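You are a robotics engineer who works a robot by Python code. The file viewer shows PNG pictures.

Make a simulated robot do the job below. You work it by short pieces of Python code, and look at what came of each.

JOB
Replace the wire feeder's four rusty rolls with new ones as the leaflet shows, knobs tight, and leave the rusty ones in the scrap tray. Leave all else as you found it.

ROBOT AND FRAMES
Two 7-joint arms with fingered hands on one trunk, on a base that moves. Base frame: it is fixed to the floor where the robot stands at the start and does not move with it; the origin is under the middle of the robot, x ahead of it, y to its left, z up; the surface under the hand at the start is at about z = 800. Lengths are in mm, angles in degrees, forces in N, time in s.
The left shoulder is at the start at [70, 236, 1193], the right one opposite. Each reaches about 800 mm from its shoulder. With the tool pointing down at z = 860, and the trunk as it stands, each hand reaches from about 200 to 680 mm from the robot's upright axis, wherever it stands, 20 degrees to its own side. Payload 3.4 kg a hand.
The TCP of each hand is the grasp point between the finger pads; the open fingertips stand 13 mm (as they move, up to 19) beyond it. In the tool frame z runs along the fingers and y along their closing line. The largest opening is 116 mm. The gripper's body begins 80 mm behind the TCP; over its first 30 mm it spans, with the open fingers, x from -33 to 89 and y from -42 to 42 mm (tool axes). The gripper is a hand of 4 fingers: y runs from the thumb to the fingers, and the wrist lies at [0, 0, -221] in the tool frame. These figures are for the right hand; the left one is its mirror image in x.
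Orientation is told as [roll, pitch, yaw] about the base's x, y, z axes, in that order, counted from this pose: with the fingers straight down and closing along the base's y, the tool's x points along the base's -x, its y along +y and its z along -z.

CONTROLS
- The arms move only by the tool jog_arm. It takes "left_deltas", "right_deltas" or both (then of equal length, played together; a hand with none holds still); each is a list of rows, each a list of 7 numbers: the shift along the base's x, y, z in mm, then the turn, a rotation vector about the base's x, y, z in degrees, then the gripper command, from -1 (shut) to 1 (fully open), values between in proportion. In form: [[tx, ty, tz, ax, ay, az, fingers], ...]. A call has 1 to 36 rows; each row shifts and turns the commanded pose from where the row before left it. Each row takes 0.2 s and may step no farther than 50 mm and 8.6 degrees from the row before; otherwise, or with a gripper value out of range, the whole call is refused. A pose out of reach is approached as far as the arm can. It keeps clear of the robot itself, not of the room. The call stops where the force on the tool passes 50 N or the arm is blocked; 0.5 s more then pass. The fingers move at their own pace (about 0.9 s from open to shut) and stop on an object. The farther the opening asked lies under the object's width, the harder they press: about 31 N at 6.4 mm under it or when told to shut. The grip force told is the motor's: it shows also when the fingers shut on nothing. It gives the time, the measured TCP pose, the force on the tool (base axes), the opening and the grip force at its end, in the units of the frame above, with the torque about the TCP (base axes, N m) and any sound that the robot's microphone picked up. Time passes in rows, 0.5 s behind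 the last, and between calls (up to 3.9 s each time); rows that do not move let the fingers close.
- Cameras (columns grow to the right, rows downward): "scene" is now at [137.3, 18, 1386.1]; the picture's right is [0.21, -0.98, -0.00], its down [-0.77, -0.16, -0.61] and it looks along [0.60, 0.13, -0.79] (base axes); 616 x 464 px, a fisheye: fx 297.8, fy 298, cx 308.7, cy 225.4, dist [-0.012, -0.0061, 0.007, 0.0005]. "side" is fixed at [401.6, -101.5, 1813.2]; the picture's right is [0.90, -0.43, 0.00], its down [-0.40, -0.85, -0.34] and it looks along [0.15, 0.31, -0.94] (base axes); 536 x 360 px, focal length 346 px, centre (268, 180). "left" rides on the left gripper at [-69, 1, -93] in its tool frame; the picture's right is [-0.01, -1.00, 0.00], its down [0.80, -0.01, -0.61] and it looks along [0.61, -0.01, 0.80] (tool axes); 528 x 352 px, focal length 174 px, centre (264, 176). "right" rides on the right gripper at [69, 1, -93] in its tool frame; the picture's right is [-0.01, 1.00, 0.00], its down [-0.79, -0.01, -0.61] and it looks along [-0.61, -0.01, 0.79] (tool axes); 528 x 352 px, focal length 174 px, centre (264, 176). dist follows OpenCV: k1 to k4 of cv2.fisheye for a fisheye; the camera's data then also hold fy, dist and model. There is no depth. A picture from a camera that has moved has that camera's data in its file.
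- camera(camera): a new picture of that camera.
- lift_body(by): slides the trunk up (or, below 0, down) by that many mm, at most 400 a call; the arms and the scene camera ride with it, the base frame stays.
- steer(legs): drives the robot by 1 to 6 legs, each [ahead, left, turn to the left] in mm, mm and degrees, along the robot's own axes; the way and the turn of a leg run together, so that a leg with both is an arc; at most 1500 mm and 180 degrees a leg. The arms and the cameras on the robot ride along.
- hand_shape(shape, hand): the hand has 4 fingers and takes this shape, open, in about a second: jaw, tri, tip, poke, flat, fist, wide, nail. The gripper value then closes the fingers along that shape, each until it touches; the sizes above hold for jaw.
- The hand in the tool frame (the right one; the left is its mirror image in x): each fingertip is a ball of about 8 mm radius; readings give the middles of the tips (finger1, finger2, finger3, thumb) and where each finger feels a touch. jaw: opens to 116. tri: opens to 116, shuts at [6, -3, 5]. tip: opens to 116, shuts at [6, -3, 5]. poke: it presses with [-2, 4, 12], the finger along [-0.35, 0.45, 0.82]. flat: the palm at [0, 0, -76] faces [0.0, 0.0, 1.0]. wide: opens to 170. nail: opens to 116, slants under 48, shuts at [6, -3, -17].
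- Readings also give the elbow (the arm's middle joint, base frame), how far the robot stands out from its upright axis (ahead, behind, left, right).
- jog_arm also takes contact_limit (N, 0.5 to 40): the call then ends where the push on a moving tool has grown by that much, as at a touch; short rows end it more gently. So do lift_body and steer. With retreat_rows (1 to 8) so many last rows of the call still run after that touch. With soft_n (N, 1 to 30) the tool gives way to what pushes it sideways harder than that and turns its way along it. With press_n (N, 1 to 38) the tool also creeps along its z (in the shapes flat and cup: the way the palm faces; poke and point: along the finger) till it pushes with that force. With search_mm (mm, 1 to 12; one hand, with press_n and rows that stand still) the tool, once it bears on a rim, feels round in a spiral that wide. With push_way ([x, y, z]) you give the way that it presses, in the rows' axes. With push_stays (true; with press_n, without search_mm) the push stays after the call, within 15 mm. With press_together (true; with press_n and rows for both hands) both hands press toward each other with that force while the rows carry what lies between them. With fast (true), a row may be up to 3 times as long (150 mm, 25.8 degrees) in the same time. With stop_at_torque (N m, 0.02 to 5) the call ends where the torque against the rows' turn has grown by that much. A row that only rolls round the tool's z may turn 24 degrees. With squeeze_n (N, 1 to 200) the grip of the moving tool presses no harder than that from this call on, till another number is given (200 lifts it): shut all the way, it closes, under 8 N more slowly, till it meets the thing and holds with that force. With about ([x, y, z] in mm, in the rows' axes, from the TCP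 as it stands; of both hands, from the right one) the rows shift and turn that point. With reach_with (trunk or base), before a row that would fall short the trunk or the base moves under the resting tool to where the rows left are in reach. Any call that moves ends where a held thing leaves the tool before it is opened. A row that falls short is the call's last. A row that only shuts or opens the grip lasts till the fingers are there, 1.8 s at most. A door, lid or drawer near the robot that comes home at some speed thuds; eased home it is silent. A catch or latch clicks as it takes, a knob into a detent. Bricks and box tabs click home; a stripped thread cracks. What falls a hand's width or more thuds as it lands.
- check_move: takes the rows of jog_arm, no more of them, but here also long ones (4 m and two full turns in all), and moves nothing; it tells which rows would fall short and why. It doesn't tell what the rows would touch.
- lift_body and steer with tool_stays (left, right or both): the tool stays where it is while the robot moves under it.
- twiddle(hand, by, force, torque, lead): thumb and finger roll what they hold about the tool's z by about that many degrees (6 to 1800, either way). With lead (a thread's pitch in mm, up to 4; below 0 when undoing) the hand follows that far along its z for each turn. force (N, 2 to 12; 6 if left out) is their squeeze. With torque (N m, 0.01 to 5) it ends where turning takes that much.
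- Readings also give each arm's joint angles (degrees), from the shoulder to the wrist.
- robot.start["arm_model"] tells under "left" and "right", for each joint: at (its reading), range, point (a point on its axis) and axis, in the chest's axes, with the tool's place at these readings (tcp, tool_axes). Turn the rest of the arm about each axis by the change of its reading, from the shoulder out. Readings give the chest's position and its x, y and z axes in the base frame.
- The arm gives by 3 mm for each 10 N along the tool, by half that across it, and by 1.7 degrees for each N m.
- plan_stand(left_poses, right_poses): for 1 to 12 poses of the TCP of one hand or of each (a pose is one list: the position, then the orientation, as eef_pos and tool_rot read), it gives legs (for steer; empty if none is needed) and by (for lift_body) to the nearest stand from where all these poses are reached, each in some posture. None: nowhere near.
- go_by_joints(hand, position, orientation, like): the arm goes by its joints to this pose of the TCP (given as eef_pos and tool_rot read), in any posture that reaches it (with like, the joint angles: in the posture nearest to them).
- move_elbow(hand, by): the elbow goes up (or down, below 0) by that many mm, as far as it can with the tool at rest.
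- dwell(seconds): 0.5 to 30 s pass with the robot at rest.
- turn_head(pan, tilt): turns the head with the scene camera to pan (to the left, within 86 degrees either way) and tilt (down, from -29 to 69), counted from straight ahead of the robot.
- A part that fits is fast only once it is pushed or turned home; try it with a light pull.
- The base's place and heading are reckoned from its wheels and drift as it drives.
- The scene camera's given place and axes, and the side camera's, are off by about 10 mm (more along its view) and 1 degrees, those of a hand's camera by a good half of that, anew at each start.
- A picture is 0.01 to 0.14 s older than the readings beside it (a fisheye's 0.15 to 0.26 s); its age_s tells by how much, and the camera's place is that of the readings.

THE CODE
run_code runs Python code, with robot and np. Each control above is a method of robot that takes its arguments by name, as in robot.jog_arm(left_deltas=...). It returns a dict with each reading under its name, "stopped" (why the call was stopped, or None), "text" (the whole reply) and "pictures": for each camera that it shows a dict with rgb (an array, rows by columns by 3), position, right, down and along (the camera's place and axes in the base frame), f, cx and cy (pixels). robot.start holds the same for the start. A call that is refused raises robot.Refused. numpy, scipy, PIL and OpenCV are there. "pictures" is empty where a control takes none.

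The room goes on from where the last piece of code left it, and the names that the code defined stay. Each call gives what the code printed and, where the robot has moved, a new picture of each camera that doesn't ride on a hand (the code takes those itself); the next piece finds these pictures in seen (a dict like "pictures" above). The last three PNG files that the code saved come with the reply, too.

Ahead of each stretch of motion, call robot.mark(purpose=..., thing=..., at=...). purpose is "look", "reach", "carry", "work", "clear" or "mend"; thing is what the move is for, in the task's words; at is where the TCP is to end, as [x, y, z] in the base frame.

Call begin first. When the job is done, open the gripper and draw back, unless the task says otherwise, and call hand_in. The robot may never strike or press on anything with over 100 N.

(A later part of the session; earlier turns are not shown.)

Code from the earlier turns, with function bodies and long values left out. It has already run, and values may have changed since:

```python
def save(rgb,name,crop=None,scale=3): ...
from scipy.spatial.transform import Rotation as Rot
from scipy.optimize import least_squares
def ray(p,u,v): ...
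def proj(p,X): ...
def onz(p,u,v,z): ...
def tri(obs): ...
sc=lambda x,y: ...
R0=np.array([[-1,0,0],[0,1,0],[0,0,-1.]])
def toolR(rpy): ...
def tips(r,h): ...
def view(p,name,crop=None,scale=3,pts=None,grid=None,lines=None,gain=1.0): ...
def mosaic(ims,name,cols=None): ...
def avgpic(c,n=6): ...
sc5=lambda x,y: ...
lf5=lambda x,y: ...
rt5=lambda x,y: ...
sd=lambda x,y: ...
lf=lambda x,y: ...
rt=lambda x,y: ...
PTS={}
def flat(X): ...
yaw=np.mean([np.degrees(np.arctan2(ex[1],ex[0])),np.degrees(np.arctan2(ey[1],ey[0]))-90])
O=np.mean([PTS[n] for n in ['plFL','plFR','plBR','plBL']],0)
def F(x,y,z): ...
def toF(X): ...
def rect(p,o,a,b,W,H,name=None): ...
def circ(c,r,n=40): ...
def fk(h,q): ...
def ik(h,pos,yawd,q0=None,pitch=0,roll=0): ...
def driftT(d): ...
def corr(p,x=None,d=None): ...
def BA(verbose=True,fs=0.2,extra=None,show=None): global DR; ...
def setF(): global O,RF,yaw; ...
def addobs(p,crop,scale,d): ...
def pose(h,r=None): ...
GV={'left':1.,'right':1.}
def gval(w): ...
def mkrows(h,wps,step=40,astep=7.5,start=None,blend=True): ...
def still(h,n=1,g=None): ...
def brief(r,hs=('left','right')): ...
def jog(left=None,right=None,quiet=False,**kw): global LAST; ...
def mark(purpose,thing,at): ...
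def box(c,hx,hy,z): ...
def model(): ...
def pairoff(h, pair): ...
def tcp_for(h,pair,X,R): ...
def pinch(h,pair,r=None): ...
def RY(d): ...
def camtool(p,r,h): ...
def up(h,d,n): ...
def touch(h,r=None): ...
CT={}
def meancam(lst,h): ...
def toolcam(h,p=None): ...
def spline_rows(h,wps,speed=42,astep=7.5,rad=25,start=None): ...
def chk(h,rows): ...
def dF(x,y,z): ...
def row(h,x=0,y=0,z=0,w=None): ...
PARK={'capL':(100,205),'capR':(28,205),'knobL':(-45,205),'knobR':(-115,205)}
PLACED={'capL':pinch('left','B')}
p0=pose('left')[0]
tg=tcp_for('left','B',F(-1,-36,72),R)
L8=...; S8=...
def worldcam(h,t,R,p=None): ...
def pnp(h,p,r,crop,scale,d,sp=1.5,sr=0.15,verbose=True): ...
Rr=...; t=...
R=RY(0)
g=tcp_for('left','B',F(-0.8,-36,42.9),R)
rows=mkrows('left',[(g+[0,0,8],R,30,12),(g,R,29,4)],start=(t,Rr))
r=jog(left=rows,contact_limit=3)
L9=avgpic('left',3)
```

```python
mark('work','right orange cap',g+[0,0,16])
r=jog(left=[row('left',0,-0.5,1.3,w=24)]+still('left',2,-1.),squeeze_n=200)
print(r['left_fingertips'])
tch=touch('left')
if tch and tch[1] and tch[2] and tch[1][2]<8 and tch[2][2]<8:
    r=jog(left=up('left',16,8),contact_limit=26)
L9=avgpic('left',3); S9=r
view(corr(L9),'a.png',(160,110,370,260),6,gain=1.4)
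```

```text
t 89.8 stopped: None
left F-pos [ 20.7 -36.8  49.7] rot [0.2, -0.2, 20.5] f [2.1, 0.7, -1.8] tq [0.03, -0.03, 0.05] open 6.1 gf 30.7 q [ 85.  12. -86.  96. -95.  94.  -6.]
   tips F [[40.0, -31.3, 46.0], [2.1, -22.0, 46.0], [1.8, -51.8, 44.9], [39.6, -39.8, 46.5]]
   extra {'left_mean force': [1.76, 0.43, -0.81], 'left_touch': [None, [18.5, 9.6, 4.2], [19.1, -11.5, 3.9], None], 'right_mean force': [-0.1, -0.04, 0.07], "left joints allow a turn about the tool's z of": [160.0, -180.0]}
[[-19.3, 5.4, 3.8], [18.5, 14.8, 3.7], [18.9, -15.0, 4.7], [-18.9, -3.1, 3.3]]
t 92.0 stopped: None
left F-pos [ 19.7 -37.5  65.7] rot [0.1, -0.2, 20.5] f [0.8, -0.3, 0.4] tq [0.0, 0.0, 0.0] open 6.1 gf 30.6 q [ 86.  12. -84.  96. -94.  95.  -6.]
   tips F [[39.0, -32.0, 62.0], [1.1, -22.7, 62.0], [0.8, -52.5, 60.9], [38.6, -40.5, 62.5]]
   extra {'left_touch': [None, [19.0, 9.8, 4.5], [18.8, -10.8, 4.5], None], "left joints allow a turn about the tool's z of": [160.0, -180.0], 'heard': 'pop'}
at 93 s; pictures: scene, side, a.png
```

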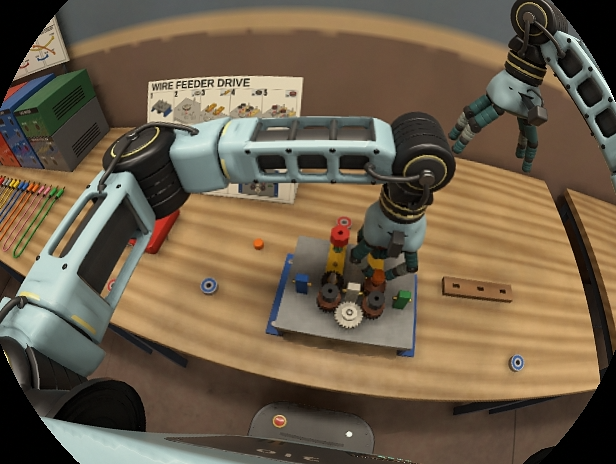

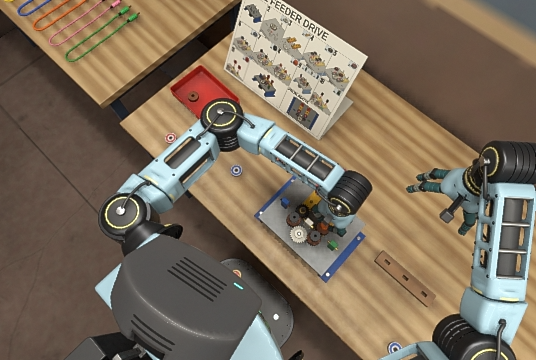

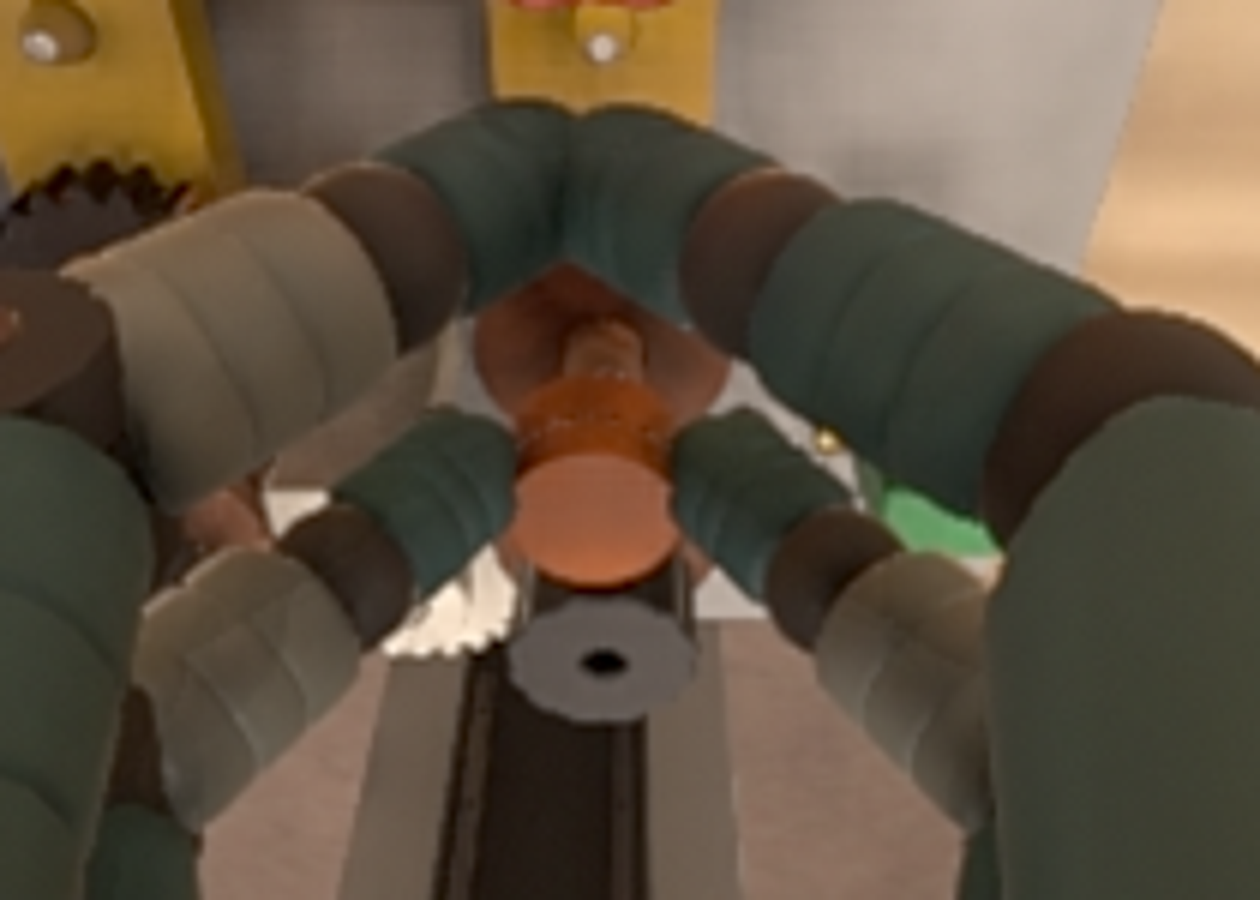

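```python
R=RY(0)
tg=tcp_for('left','B',F(*PARK['capR'],-55),R)
p0=pose('left')[0]
rows=spline_rows('left',[(p0+[0,0,36],R,None),(F(35,185,100),R,None),(tg+[0,0,60],R,None),(tg,R,None)],rad=20)
if chk('left',rows):
    mark('carry','right orange cap',tg-[0,0,7])
    r=jog(left=rows,quiet=True)
    r=jog(left=[row('left',0,0,-3)]*4,contact_limit=2)
    if r['stopped']:
        PLACED['capR']=pinch('left','B')
        p0=pose('left')[0]
        mark('clear','right orange cap',p0+[0,0,30])
        r=jog(left=[row('left',w=32)],quiet=True)
        tg=tcp_for('left','B',F(-1,-36,68),R)
        rows=spline_rows('left',[(F(45,200,95),R,None),(F(20,60,100),R,None),(tg+[0,0,24],R,44),(tg,R,44)],rad=20)
        if chk('left',rows):
            mark('reach','right rusty pressure roll',tg-[0,0,39])
            r=jog(left=rows)
            L8=avgpic('left',4); S8=r
            view(corr(L8),'a.png',(90,0,380,240),5,gain=1.4,grid=10,pts=list(PTS.values()))
```

```text
11 rows: every row is in reach
t 99.7 stopped: stopped in row 4 (left hand): the force on the tool changed by as much as was asked; the commanded pose now lies on the row's line, as far along as the tool got
left F-pos [ 48.  205.9 -55.6] rot [0.0, 0.4, 20.4] f [0.4, 0.0, -0.6] tq [0.01, 0.04, 0.0] open 6.4 gf 31.1 q [  72.   54.  -88.  109. -104.   81.  -33.]
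   tips F [[67.3, 211.3, -59.5], [29.5, 220.7, -59.2], [29.1, 190.9, -60.2], [67.6, 201.9, -57.7]]
   extra {'left_touch': [None, [20.0, 9.5, 4.0], [19.3, -11.3, 5.1], None], "left joints allow a turn about the tool's z of": [140.0, -210.0], 'stopped in row 4 (left hand)': "the force on the tool changed by as much as was asked; the commanded pose now lies on the row's line, as far along as the tool got"}
11 rows: every row is in reach
t 104.5 stopped: None
left F-pos [ 15.3 -37.9  71.4] rot [-0.2, 0.0, 20.1] f [-0.6, -0.8, -0.8] tq [-0.01, 0.01, -0.03] open 43.7 gf 0.1 q [ 88.  12. -84.  96. -92.  96.  -6.]
   tips F [[34.6, -7.6, 66.3], [-3.6, -8.2, 66.4], [-4.2, -68.4, 66.5], [34.3, -68.4, 66.8]]
   extra {"left joints allow a turn about the tool's z of": [160.0, -180.0]}
at 104 s; pictures: scene, side, a.png
```

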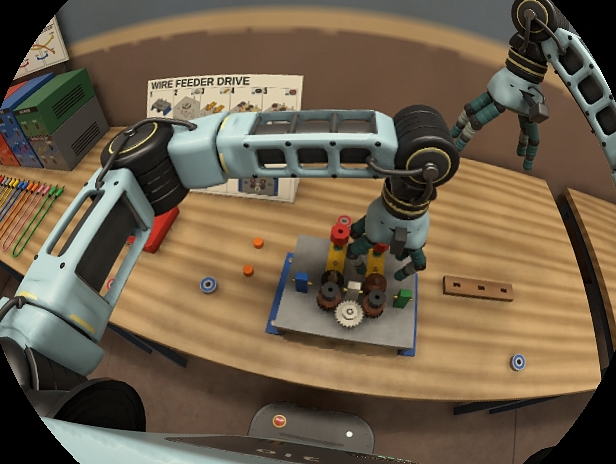

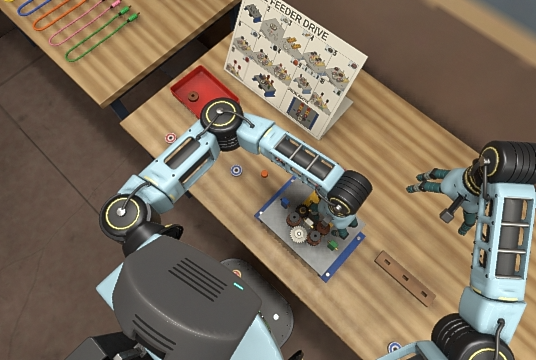

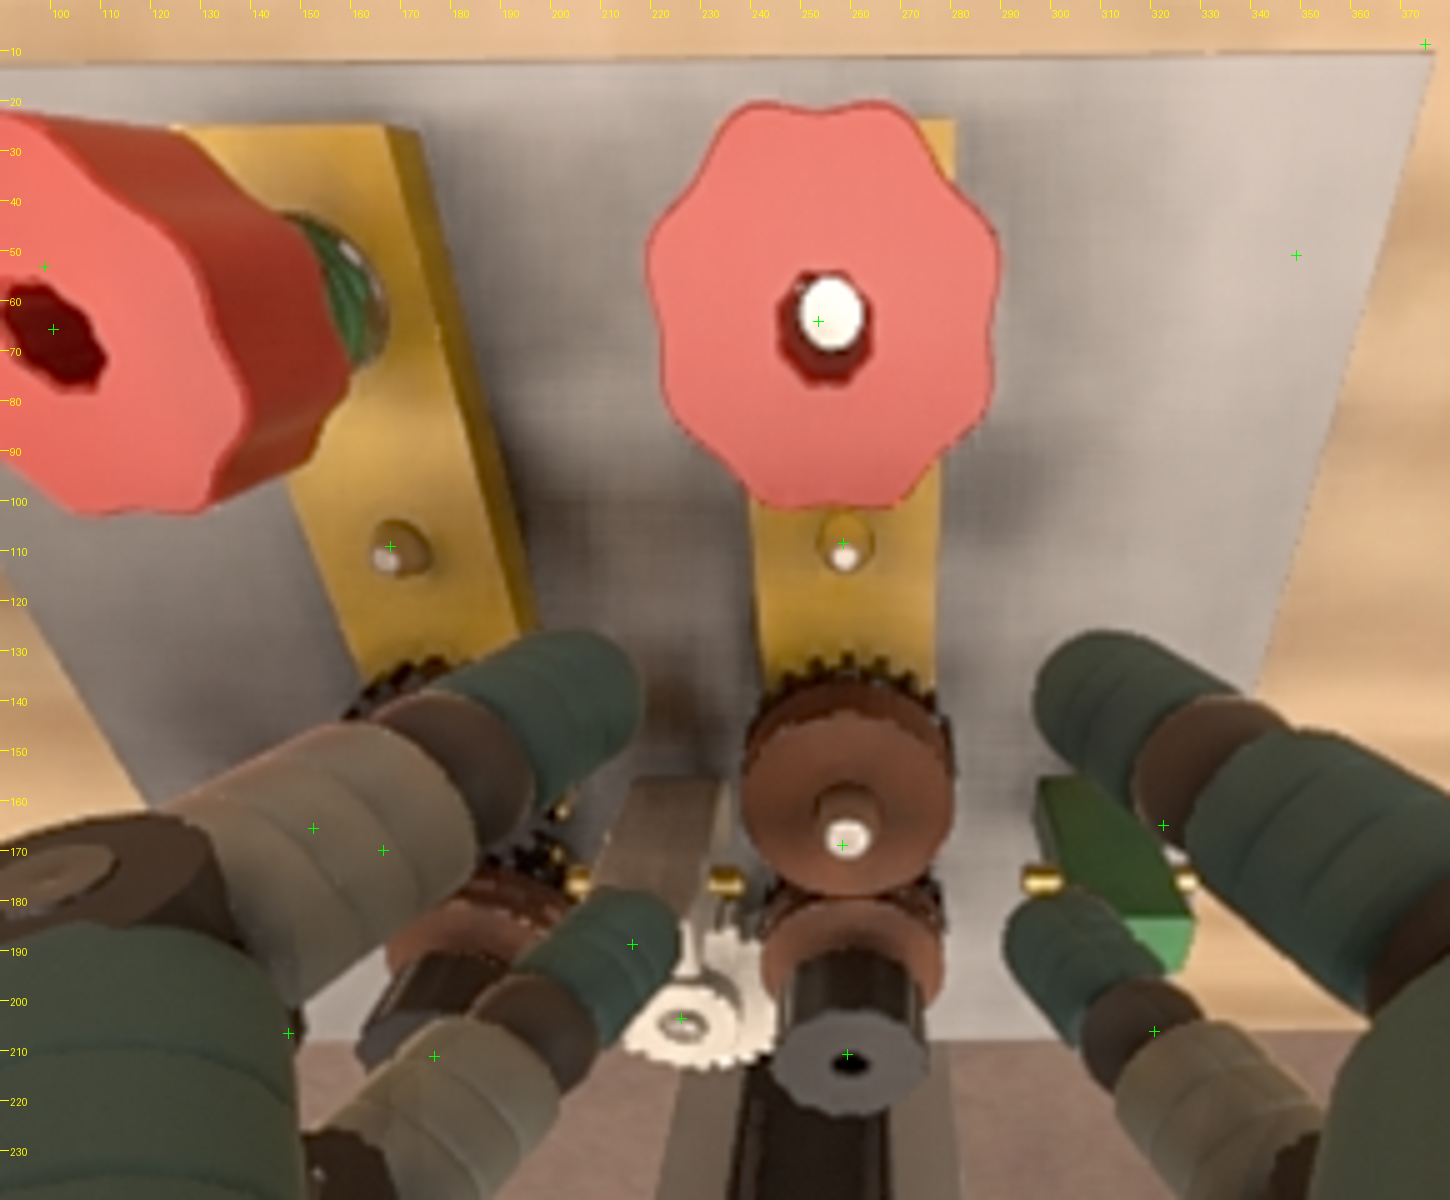

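```python
t,Rr=pnp('left',L8,S8,(90,0),5,dict(rdL=(56,338),rdR=(826,328),plBR=(1438,51),bkR=(850,1063),gear=(683,1026)))
wc=worldcam('left',t,Rr)
for nm,(x,y),zs in[('axle',(847,838),(42,44,46)),('pinR',(845,556),(16,18,20)),('pinL',(386,559),(16,18,20))]:
    print(nm,[toF(onz(wc,90+x/5,y/5,O[2]+z)) for z in zs])
R=RY(0); g=tcp_for('left','B',F(-0.8,-36,30.8),R)
rows=mkrows('left',[(g+[0,0,24],R,44,14),(g,R,44,5)],start=(t,Rr))
mark('reach','right rusty pressure roll',g)
r=jog(left=rows,contact_limit=3)
L9=avgpic('left',2); im1=view(corr(L9),None,(170,110,350,250),4.2,gain=1.4)
if not r['stopped'] and not touch('left'):
    r=jog(left=still('left',2,-1.),squeeze_n=18); print(r['left_fingertips'])
    mark('carry','right rusty pressure roll',g+[0,0,30])
    r=jog(left=up('left',28,7),contact_limit=10)
L9=avgpic('left',2); im2=view(corr(L9),None,(170,110,350,250),4.2,gain=1.4)
mosaic([im1,im2],'a.png')
```

```text
read [ 15.3 -37.9  71.4] cam [ 15.3 -37.1  73.1] pnp [ 15.8 -36.4  71.6] rot [-0.13, -0.01, 20.11] res [-0.2, -0.2, 0.1, 0.5, -0.4, -0.2, 0.3, -0.0, 0.2, -0.2]
axle [array([ -1.2, -35.6,  42. ]), array([  0.2, -35.7,  44. ]), array([  1.6, -35.8,  46. ])]
pinR [array([ 35. , -35.6,  16. ]), array([ 35.6, -35.7,  18. ]), array([ 36.3, -35.8,  20. ])]
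pinL [array([35.1, 37.1, 16. ]), array([35.7, 36. , 18. ]), array([36.3, 34.9, 20. ])]
t 106.4 stopped: None
left F-pos [ 19.7 -35.   35.4] rot [0.0, 0.0, 20.6] f [-0.1, 0.8, 0.2] tq [0.0, -0.01, 0.01] open 43.7 gf 0.0 q [ 84.  12. -87.  96. -95.  92.  -6.]
   tips F [[38.7, -4.6, 30.4], [0.5, -5.5, 30.5], [0.4, -65.7, 30.4], [38.9, -65.4, 30.7]]
   extra {"left joints allow a turn about the tool's z of": [160.0, -180.0]}
t 111.7 stopped: None
left F-pos [ 20.  -34.9  35.1] rot [0.0, 0.0, 20.6] f [2.0, 0.0, -0.8] tq [0.03, -0.05, 0.01] open 8.6 gf 17.8 q [ 84.  12. -87.  96. -96.  92.  -6.]
   tips F [[38.7, -28.6, 31.1], [0.7, -15.0, 30.6], [1.4, -59.8, 30.1], [39.2, -38.9, 32.7]]
   extra {'left_mean force': [0.77, 0.13, -0.53], 'left_touch': [None, [20.2, 15.1, 3.8], [19.6, -20.7, 4.3], None], 'right_mean force': [0.01, 0.04, 0.05], "left joints allow a turn about the tool's z of": [160.0, -180.0]}
[[-18.8, 6.2, 4.0], [19.2, 20.0, 4.5], [18.7, -24.8, 5.0], [-19.2, -4.1, 2.4]]
t 113.8 stopped: None
left F-pos [ 19.9 -36.4  63.5] rot [-0.1, 0.0, 20.6] f [0.0, -0.4, -1.2] tq [0.02, -0.01, -0.02] open 8.6 gf 18.0 q [ 87.  12. -85.  96. -93.  95.  -6.]
   tips F [[38.7, -30.1, 59.5], [0.7, -16.5, 59.0], [1.3, -61.3, 58.6], [39.2, -40.4, 61.1]]
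   extra {'left_touch': [None, [19.6, 14.8, 4.8], [19.7, -20.6, 3.6], None], "left joints allow a turn about the tool's z of": [160.0, -180.0]}
at 114 s; pictures: scene, side, a.png
```

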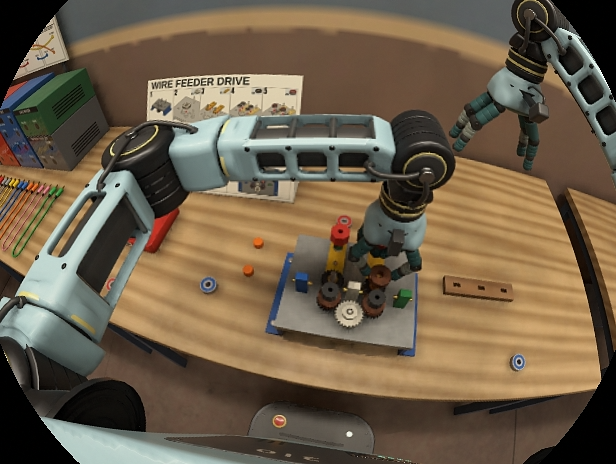

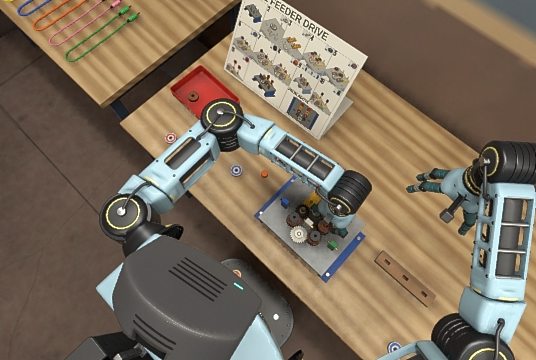

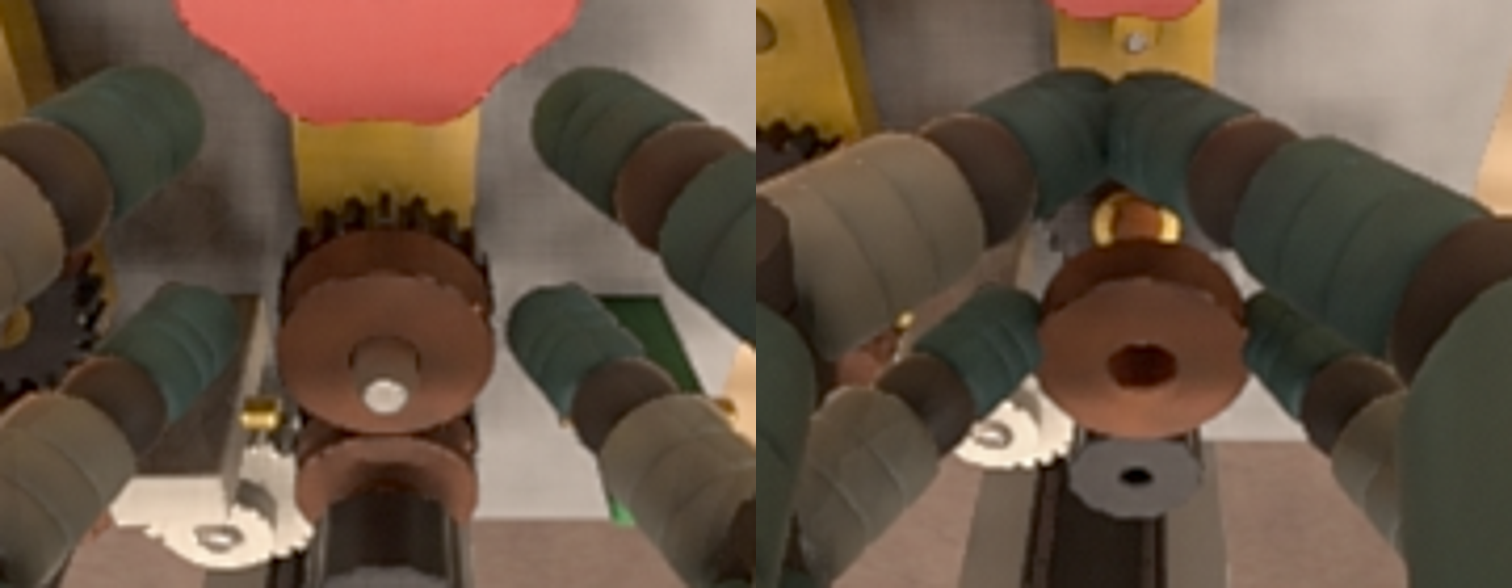

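```python
R=RY(0)
tg=tcp_for('left','B',F(60,503,-50),R)
p0=pose('left')[0]
rows=spline_rows('left',[(p0+[0,0,38],R,None),(F(25,150,102),R,None),(tg+[0,0,75],R,None),(tg,R,None)],rad=24)
if chk('left',rows):
    mark('carry','rusty roll',tg-[0,0,7])
    r=jog(left=rows,quiet=True)
    r=jog(left=[row('left',0,0,-3)]*4,contact_limit=2)
    L9=avgpic('left',2); view(corr(L9),'a.png',scale=2,gain=1.4)
```

```text
17 rows: every row is in reach
t 122.4 stopped: stopped in row 4 (left hand): the force on the tool changed by as much as was asked; the commanded pose now lies on the row's line, as far along as the tool got
left F-pos [ 80.7 504.  -52.3] rot [-0.2, 0.0, 20.1] f [-0.8, -0.2, 1.0] tq [-0.05, -0.03, 0.0] open 8.4 gf 17.6 q [ 68.  74. -81.  77. -93.  77. -87.]
   tips F [[99.6, 510.1, -56.3], [61.6, 524.1, -56.9], [61.8, 480.6, -56.3], [99.9, 499.8, -54.7]]
   extra {'left_touch': [None, [20.3, 15.4, 3.8], [20.1, -19.7, 5.2], None], "left joints allow a turn about the tool's z of": [80.0, -260.0], 'stopped in row 4 (left hand)': "the force on the tool changed by as much as was asked; the commanded pose now lies on the row's line, as far along as the tool got"}
at 123 s; pictures: scene, side, a.png
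```

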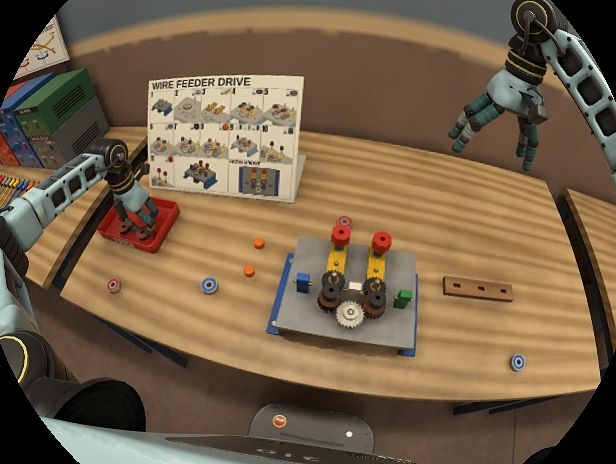

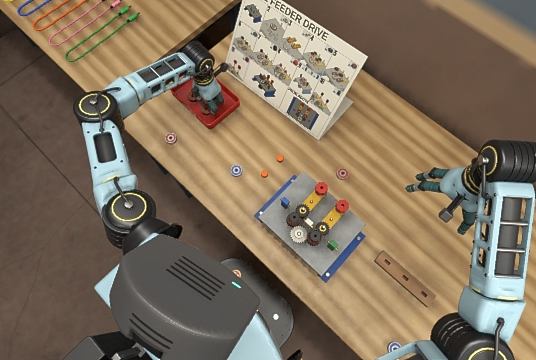

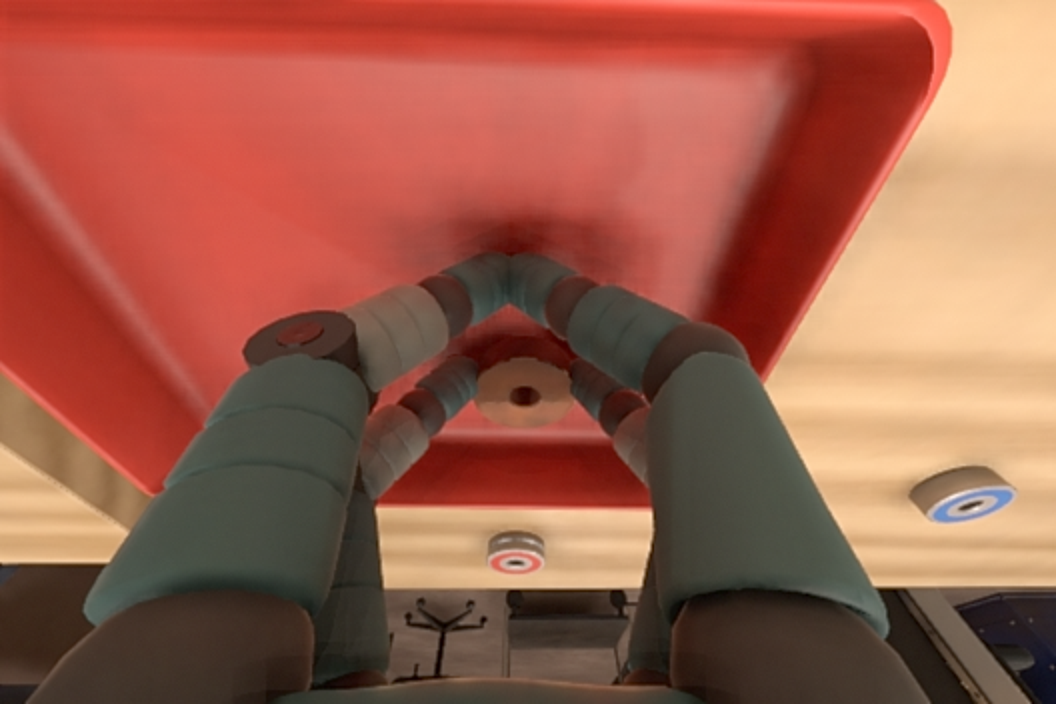

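```python
p0=pose('left')[0]
mark('clear','rusty roll',p0+[0,0,50])
r=jog(left=[row('left',w=46)],quiet=True)
R=RY(-28)
tg=tcp_for('left','A',F(-38.4,36,76),R)
rows=spline_rows('left',[(p0+[0,0,75],RY(0),None),(F(-30,160,105),RY(-22),40),(tg+[0,0,24],R,38),(tg,R,38)],rad=24)
if chk('left',rows):
    mark('reach','left black knob',tg-[0,0,25])
    r=jog(left=rows)
    L8=avgpic('left',4); S8=r
    view(corr(L8),'a.png',(150,0,450,200),5,gain=1.4,grid=10,pts=list(PTS.values()))
```

```text
15 rows: every row is in reach
t 128.5 stopped: None
left F-pos [-56.6  43.8  82. ] rot [0.1, -0.1, -7.6] f [0.6, 0.1, -0.3] tq [-0.01, 0.0, 0.0] open 37.6 gf 0.2 q [ 83.  30. -80. 124. -91.  99. -24.]
   tips F [[-27.9, 58.8, 77.3], [-60.9, 76.7, 76.6], [-86.2, 28.9, 76.6], [-52.2, 10.9, 76.5]]
   extra {"left joints allow a turn about the tool's z of": [140.0, -190.0]}
at 128 s; pictures: scene, side, a.png
```

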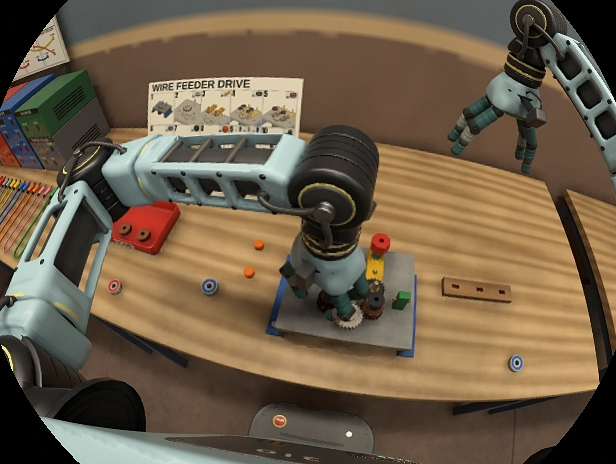

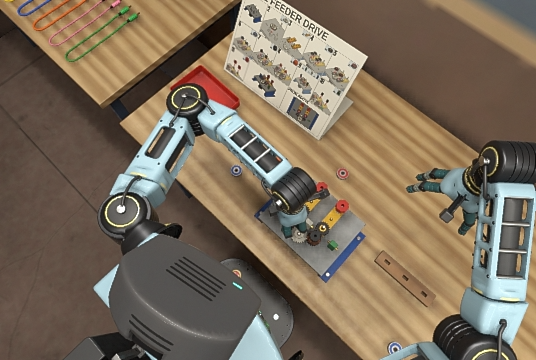

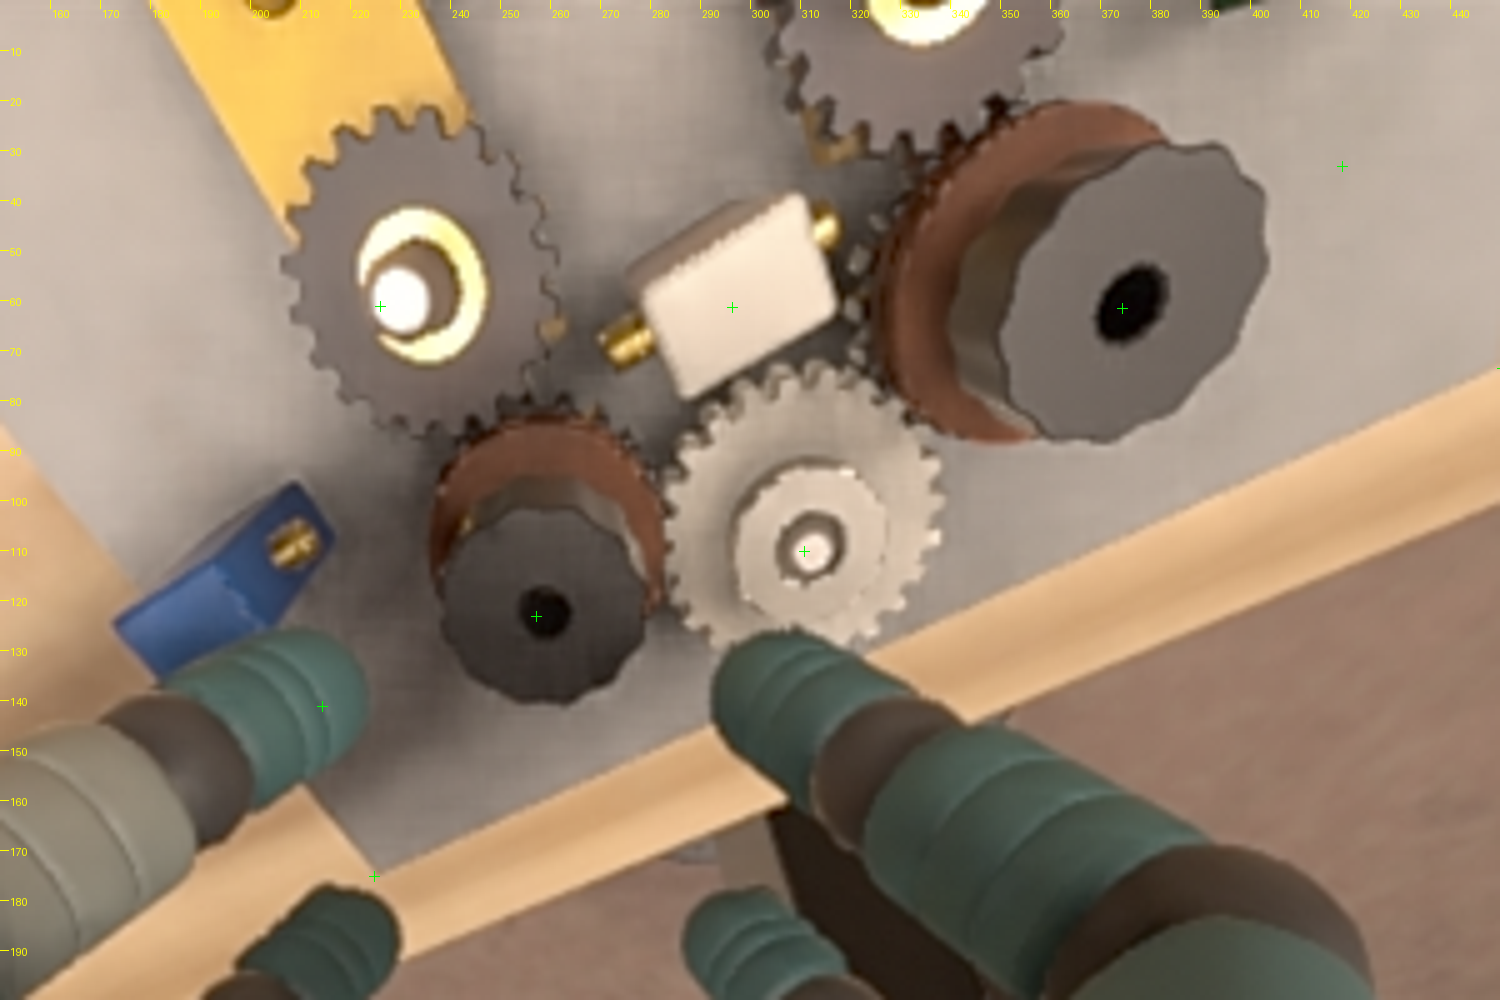

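```python
t,Rr=pnp('left',L8,S8,(150,0),5,dict(bkL=(545,612),bkR=(1131,305),gear=(811,546),white=(738,296),plFL=(382,874)))
wc=worldcam('left',t,Rr)
for nm,(x,y),zs in[('axle',(400,299),(41,43,45)),('bush',(423,286),(21,22,23))]:
    print(nm,[toF(onz(wc,150+x/5,y/5,O[2]+z)) for z in zs])
print('white',[toF(onz(wc,150+x/5,y/5,O[2]+48)) for x,y in[(640,289),(800,192),(838,312),(684,400)]])
LK=(L8,S8,t,Rr)
R=RY(-28); g=tcp_for('left','A',F(-38.4,36,50.5),R)
rows=mkrows('left',[(g+[0,0,12],R,36,14),(g,R,35,6)],start=(t,Rr))
mark('reach','left black knob',g)
r=jog(left=rows,contact_limit=3)
L9=avgpic('left',2); view(toolcam('left',L9),'a.png',(170,60,350,220),6,gain=1.4,lines=[circ([-19.2,0,-0.7],13)])
```

```text
read [-56.6  43.8  82. ] cam [-57.2  44.4  82.6] pnp [-57.2  45.5  83.2] rot [0.12, -0.1, -7.64] res [-0.3, -0.1, -0.0, -0.5, -0.1, 0.2, 0.5, 1.3, -0.6, -0.1]
axle [array([-1.1, 35.7, 41. ]), array([-1.1, 35.4, 43. ]), array([-1.2, 35. , 45. ])]
bush [array([-1. , 35.6, 21. ]), array([-1. , 35.4, 22. ]), array([-1. , 35.3, 23. ])]
white [array([-13.4,   9.7,  48. ]), array([-13.7,  -9.2,  48. ]), array([-26.2,  -9.5,  48. ]), array([-26.1,   9.8,  48. ])]
t 130.1 stopped: None
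left F-pos [-53.8  45.1  54.7] rot [0.1, -0.1, -7.5] f [-0.2, 0.3, 0.9] tq [-0.02, 0.03, 0.01] open 34.1 gf 0.0 q [ 81.  30. -83. 124. -95.  97. -24.]
   tips F [[-24.9, 58.8, 49.9], [-58.1, 77.2, 49.4], [-82.1, 30.7, 49.4], [-48.3, 14.2, 49.5]]
   extra {"left joints allow a turn about the tool's z of": [140.0, -200.0]}
at 130 s; pictures: scene, side, a.png
```

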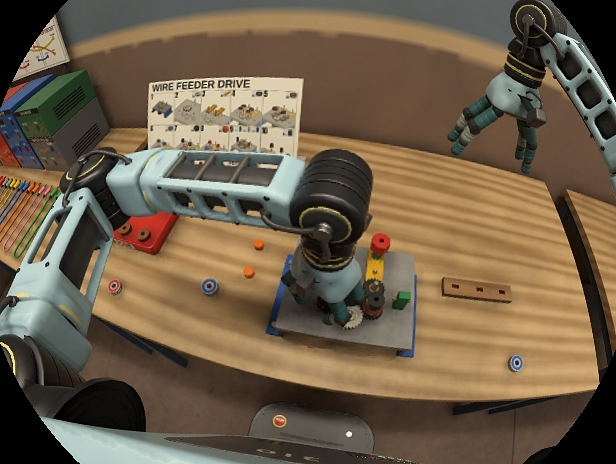

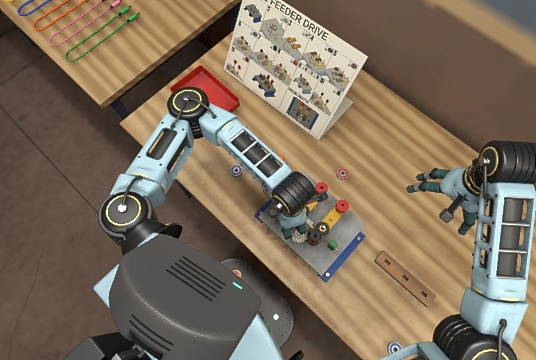

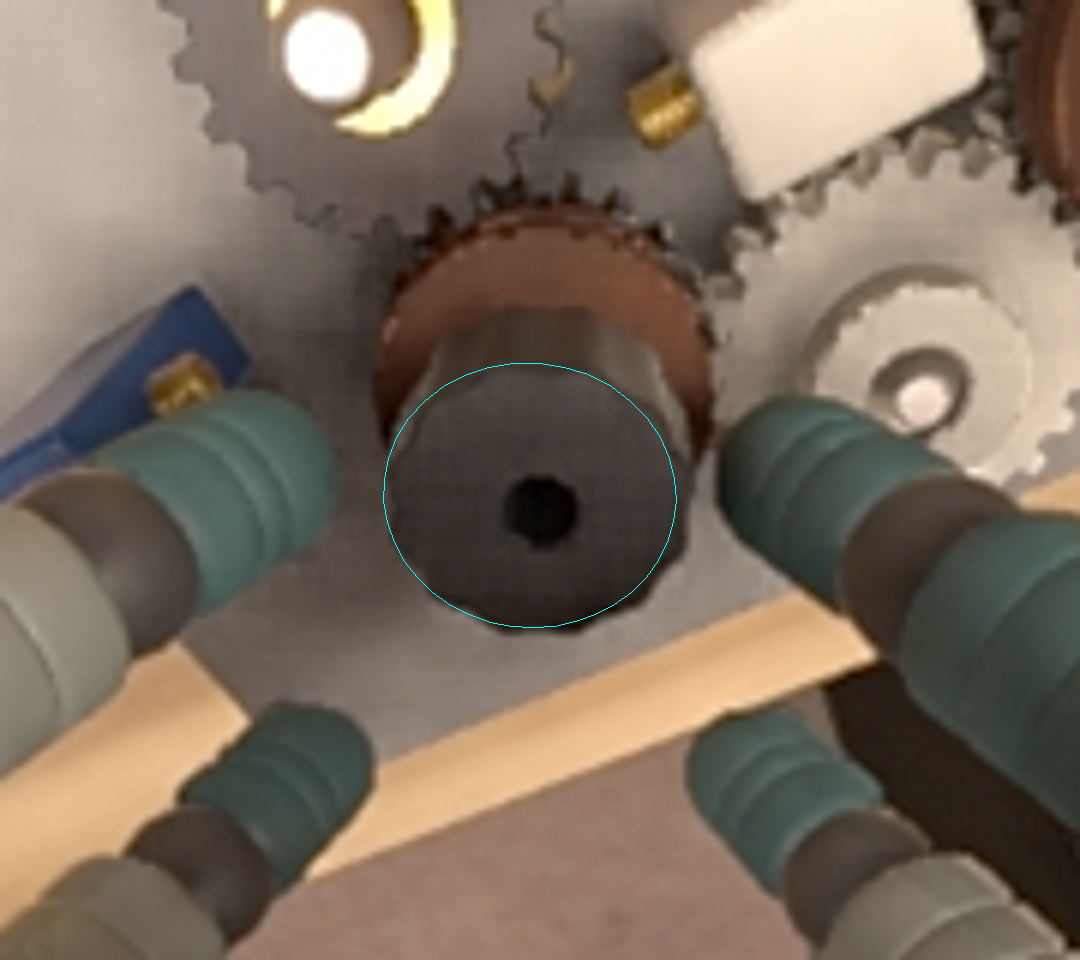

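```python
def trow(h,x=0,y=0,z=0,w=None):
    d=pose(h)[1]@np.array([x,y,z],float); return [*map(float,d),0,0,0,GV[h] if w is None else (gval(w) if w>=0 else -1.)]
mark('work','left black knob',pose('left')[0])
r=jog(left=[trow('left',0.5,-1.1,0,w=29)],quiet=True,squeeze_n=200)
Sb=r
r=robot.twiddle(hand='left',by=-10,force=10); LAST=r
brief(r,['left']); print(r['text']); print(Sb['left_joint angles'])
L9=avgpic('left',2); view(toolcam('left',L9),'a.png',(170,60,350,220),6,gain=1.4,lines=[circ([-19.2,0,-0.7],13)])
```

```text
t 142.0 stopped: None
left F-pos [-57.1  42.4  54. ] rot [0.0, 0.3, 0.6] f [-0.1, -2.7, 0.6] tq [0.01, -0.03, -0.02] open 25.5 gf 0.1 q [ 80.  30. -82. 124. -95.  97. -16.]
   tips F [[-32.6, 55.4, 49.5], [-68.1, 67.1, 50.9], [-81.9, 30.0, 49.7], [-46.7, 15.1, 48.4]]
   extra {'left_mean force': [0.19, -0.82, -0.22], 'left_touch': [None, None, None, [-18.2, -14.9, 4.8]], 'right_mean force': [-0.06, -0.21, 0.08], 'fingers rolled': -9.0, 'strokes': 1}
clock: 142.0
left_eef_pos: [540.1, 63.4, 923.6]
left_tool_rot: [0.0, 0.3, 0.6]
left_force: [-0.1, -2.7, 0.6]
left_mean force: [0.19, -0.82, -0.22]
left_torque: [0.01, -0.03, -0.02]
left_opening: 25.5
left_gripper_force: 0.1
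left_shape: tip
left_fingertips: [[-18.7, 20.5, 4.4], [18.6, 19.5, 3.2], [19.1, -20.1, 4.4], [-19.1, -22.2, 5.5]]
left_touch: [-, -, -, [-18.2, -14.9, 4.8]]
left_joint angles: [80.3, 29.8, -82.5, 123.9, -95.4, 96.9, -16.2]
left_elbow: [426.4, 346.3, 1113.7]
right_eef_pos: [823.9, -81.7, 1098.5]
right_tool_rot: [0.1, 0.0, 19.9]
right_force: [-0.3, 1.1, -0.7]
right_mean force: [-0.06, -0.21, 0.08]
right_torque: [-0.02, -0.02, 0.02]
right_opening: 116.0
right_gripper_force: 0.0
right_shape: jaw
right_fingertips: [[19.0, 65.6, 5.0], [-18.9, 65.9, 5.9], [-19.3, -65.8, 5.4], [18.9, -66.6, 5.2]]
right_joint angles: [98.4, 29.3, -70.6, 69.1, -91.5, 114.4, 130.7]
right_elbow: [659.3, -305.1, 1195.9]
trunk travel left (down, up): [-658.0, 282.0]
robot x, y, heading: [244.6, -92.0, 20.0]
stands out: [600.0, 263.0, 407.0, 421.0]
chest position: [246.7, -91.3, 1150.9]
chest axes: [[0.9398, 0.3417, -0.0029], [-0.3417, 0.9398, 0.0008], [0.003, 0.0002, 1.0]]
head pan, tilt: [12.0, 51.9]
fingers rolled: -9.0
strokes: 1
[80.7, 30.0, -82.7, 124.2, -95.5, 96.7, -24.2]
at 142 s; pictures: scene, side, a.png
```

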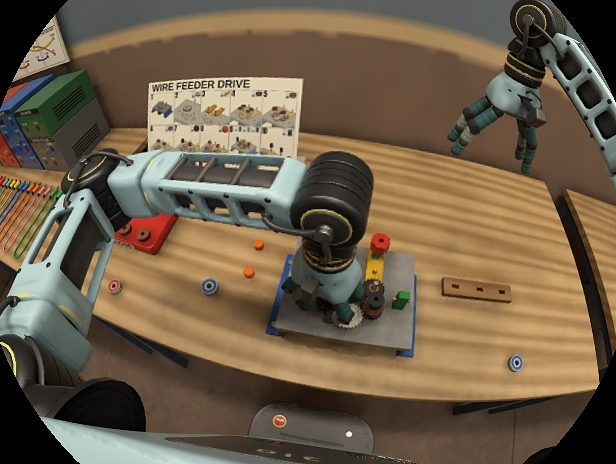

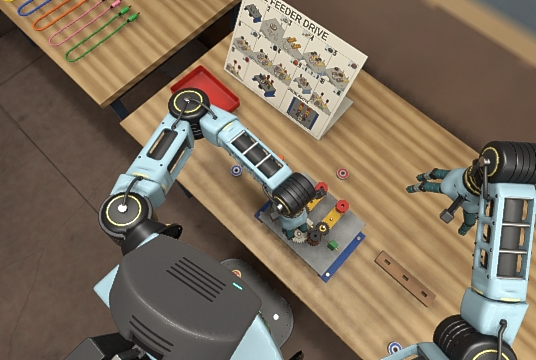

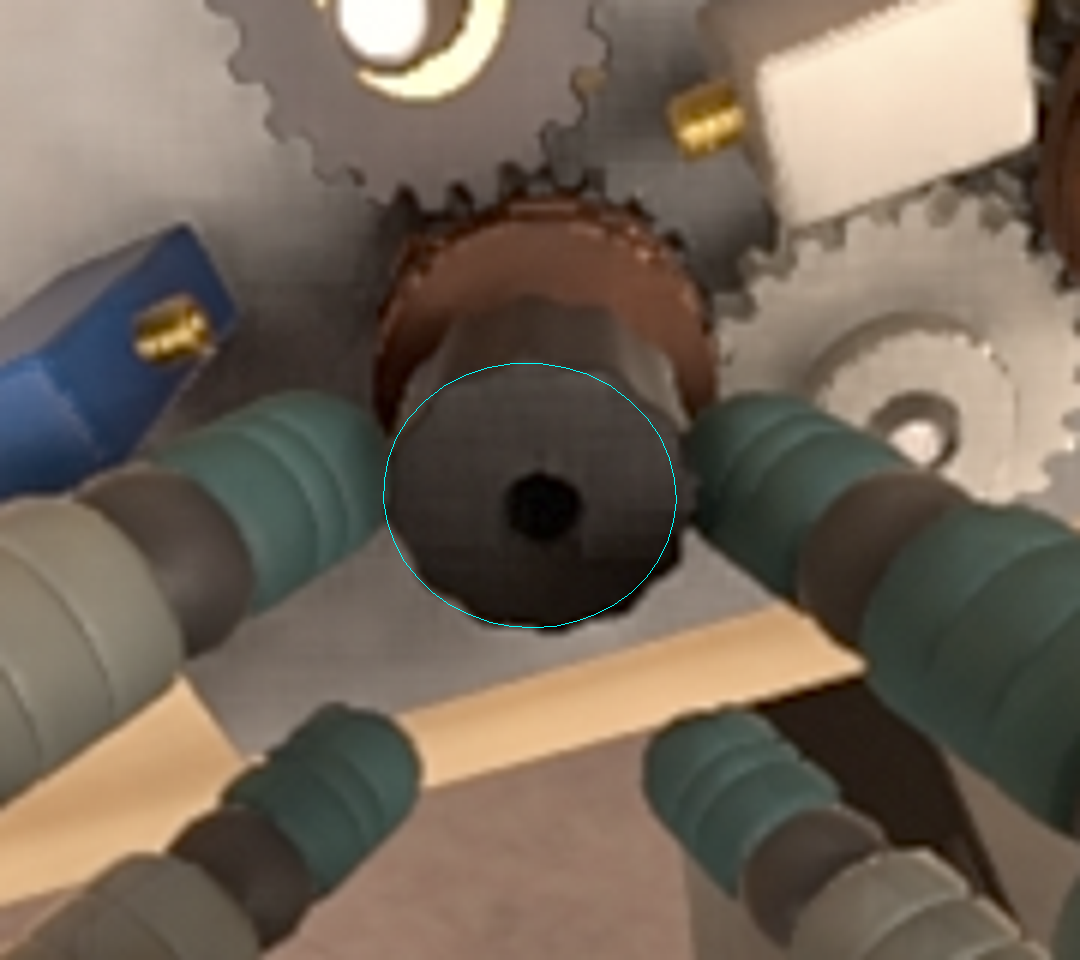

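```python
TILT=11.
def RT(d,a=TILT): return toolR([0,a,yaw+d])
def delta(h='left',R=None):
    R=pose(h)[1] if R is None else R
    y=R[:,1]; return (np.degrees(np.arctan2(y[1],y[0]))-90-yaw+180)%360-180
t,Rr=pnp('left',L9,LAST,(170,60),6,dict(bkL=(544,507),gear=(915,436)))
d0=delta(); R=RT(d0); g=tcp_for('left','A',F(-38.4,36,52.3),R)
rows=mkrows('left',[((t+g)/2+[0,0,0.5],RT(d0,TILT/2),33),(g,R,33)],start=(t,Rr))
r=jog(left=rows,quiet=True)
L9=avgpic('left',2); Sb=r
def knobcirc(R,dz):  # knob top circle in tool coordinates, axis through pinch A
    return (circ([0,0,dz],13)@R)+pairoff('left','A')
view(toolcam('left',L9),'a.png',(170,60,350,220),6,gain=1.4,lines=[knobcirc(R,3.9)],pts=[knobcirc(R,3.9)[:-1].mean(0)])
brief(r,['left'])
def turnrows(h,c_tool,R,ang,rise,step=8.5,g=None):
    n=int(np.ceil(abs(ang)/step)); rows=[]; v=R@c_tool
    for i in range(n):
        Q=Rot.from_euler('z',ang/n,degrees=True).as_matrix(); v2=Q@v; d=v-v2; d[2]=rise/n; v=v2
        rows.append([*map(float,d),0.,0.,float(ang/n),GV[h] if g is None else g])
    return rows
print(robot.check_move(left_deltas=turnrows('left',pairoff('left','A'),R,155-d0,0))['text'])
print(robot.check_move(left_deltas=turnrows('left',pairoff('left','A'),R,-125-d0,0))['text'])
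```

```text
read [-57.1  42.4  54. ] cam [-56.5  43.6  54. ] pnp [-57.1  44.2  53.6] rot [-0.0, 0.26, 0.57] res [0.1, -0.2, -0.2, 0.2]
t 143.0 stopped: None
left F-pos [-56.   40.3  60.6] rot [-0.2, 11.0, 0.4] f [0.5, -0.5, 1.4] tq [-0.01, 0.0, 0.02] open 32.8 gf 0.0 q [ 81.  26. -82. 114. -86. 100. -21.]
   tips F [[-31.6, 56.7, 51.7], [-66.4, 70.2, 59.8], [-82.1, 24.5, 59.5], [-47.1, 12.2, 52.6]]
   extra {"left joints allow a turn about the tool's z of": [150.0, -190.0]}
every row is in reach
left fingertips at the last pose, as now bent (base frame): [[559.0, 39.0, 922.0], [596.0, 36.0, 931.0], [600.0, 83.0, 930.0], [563.0, 87.0, 922.0]]
every row is in reach
left fingertips at the last pose, as now bent (base frame): [[584.0, 57.0, 922.0], [594.0, 92.0, 931.0], [547.0, 105.0, 930.0], [538.0, 69.0, 922.0]]
at 143 s; pictures: scene, side, a.png
```

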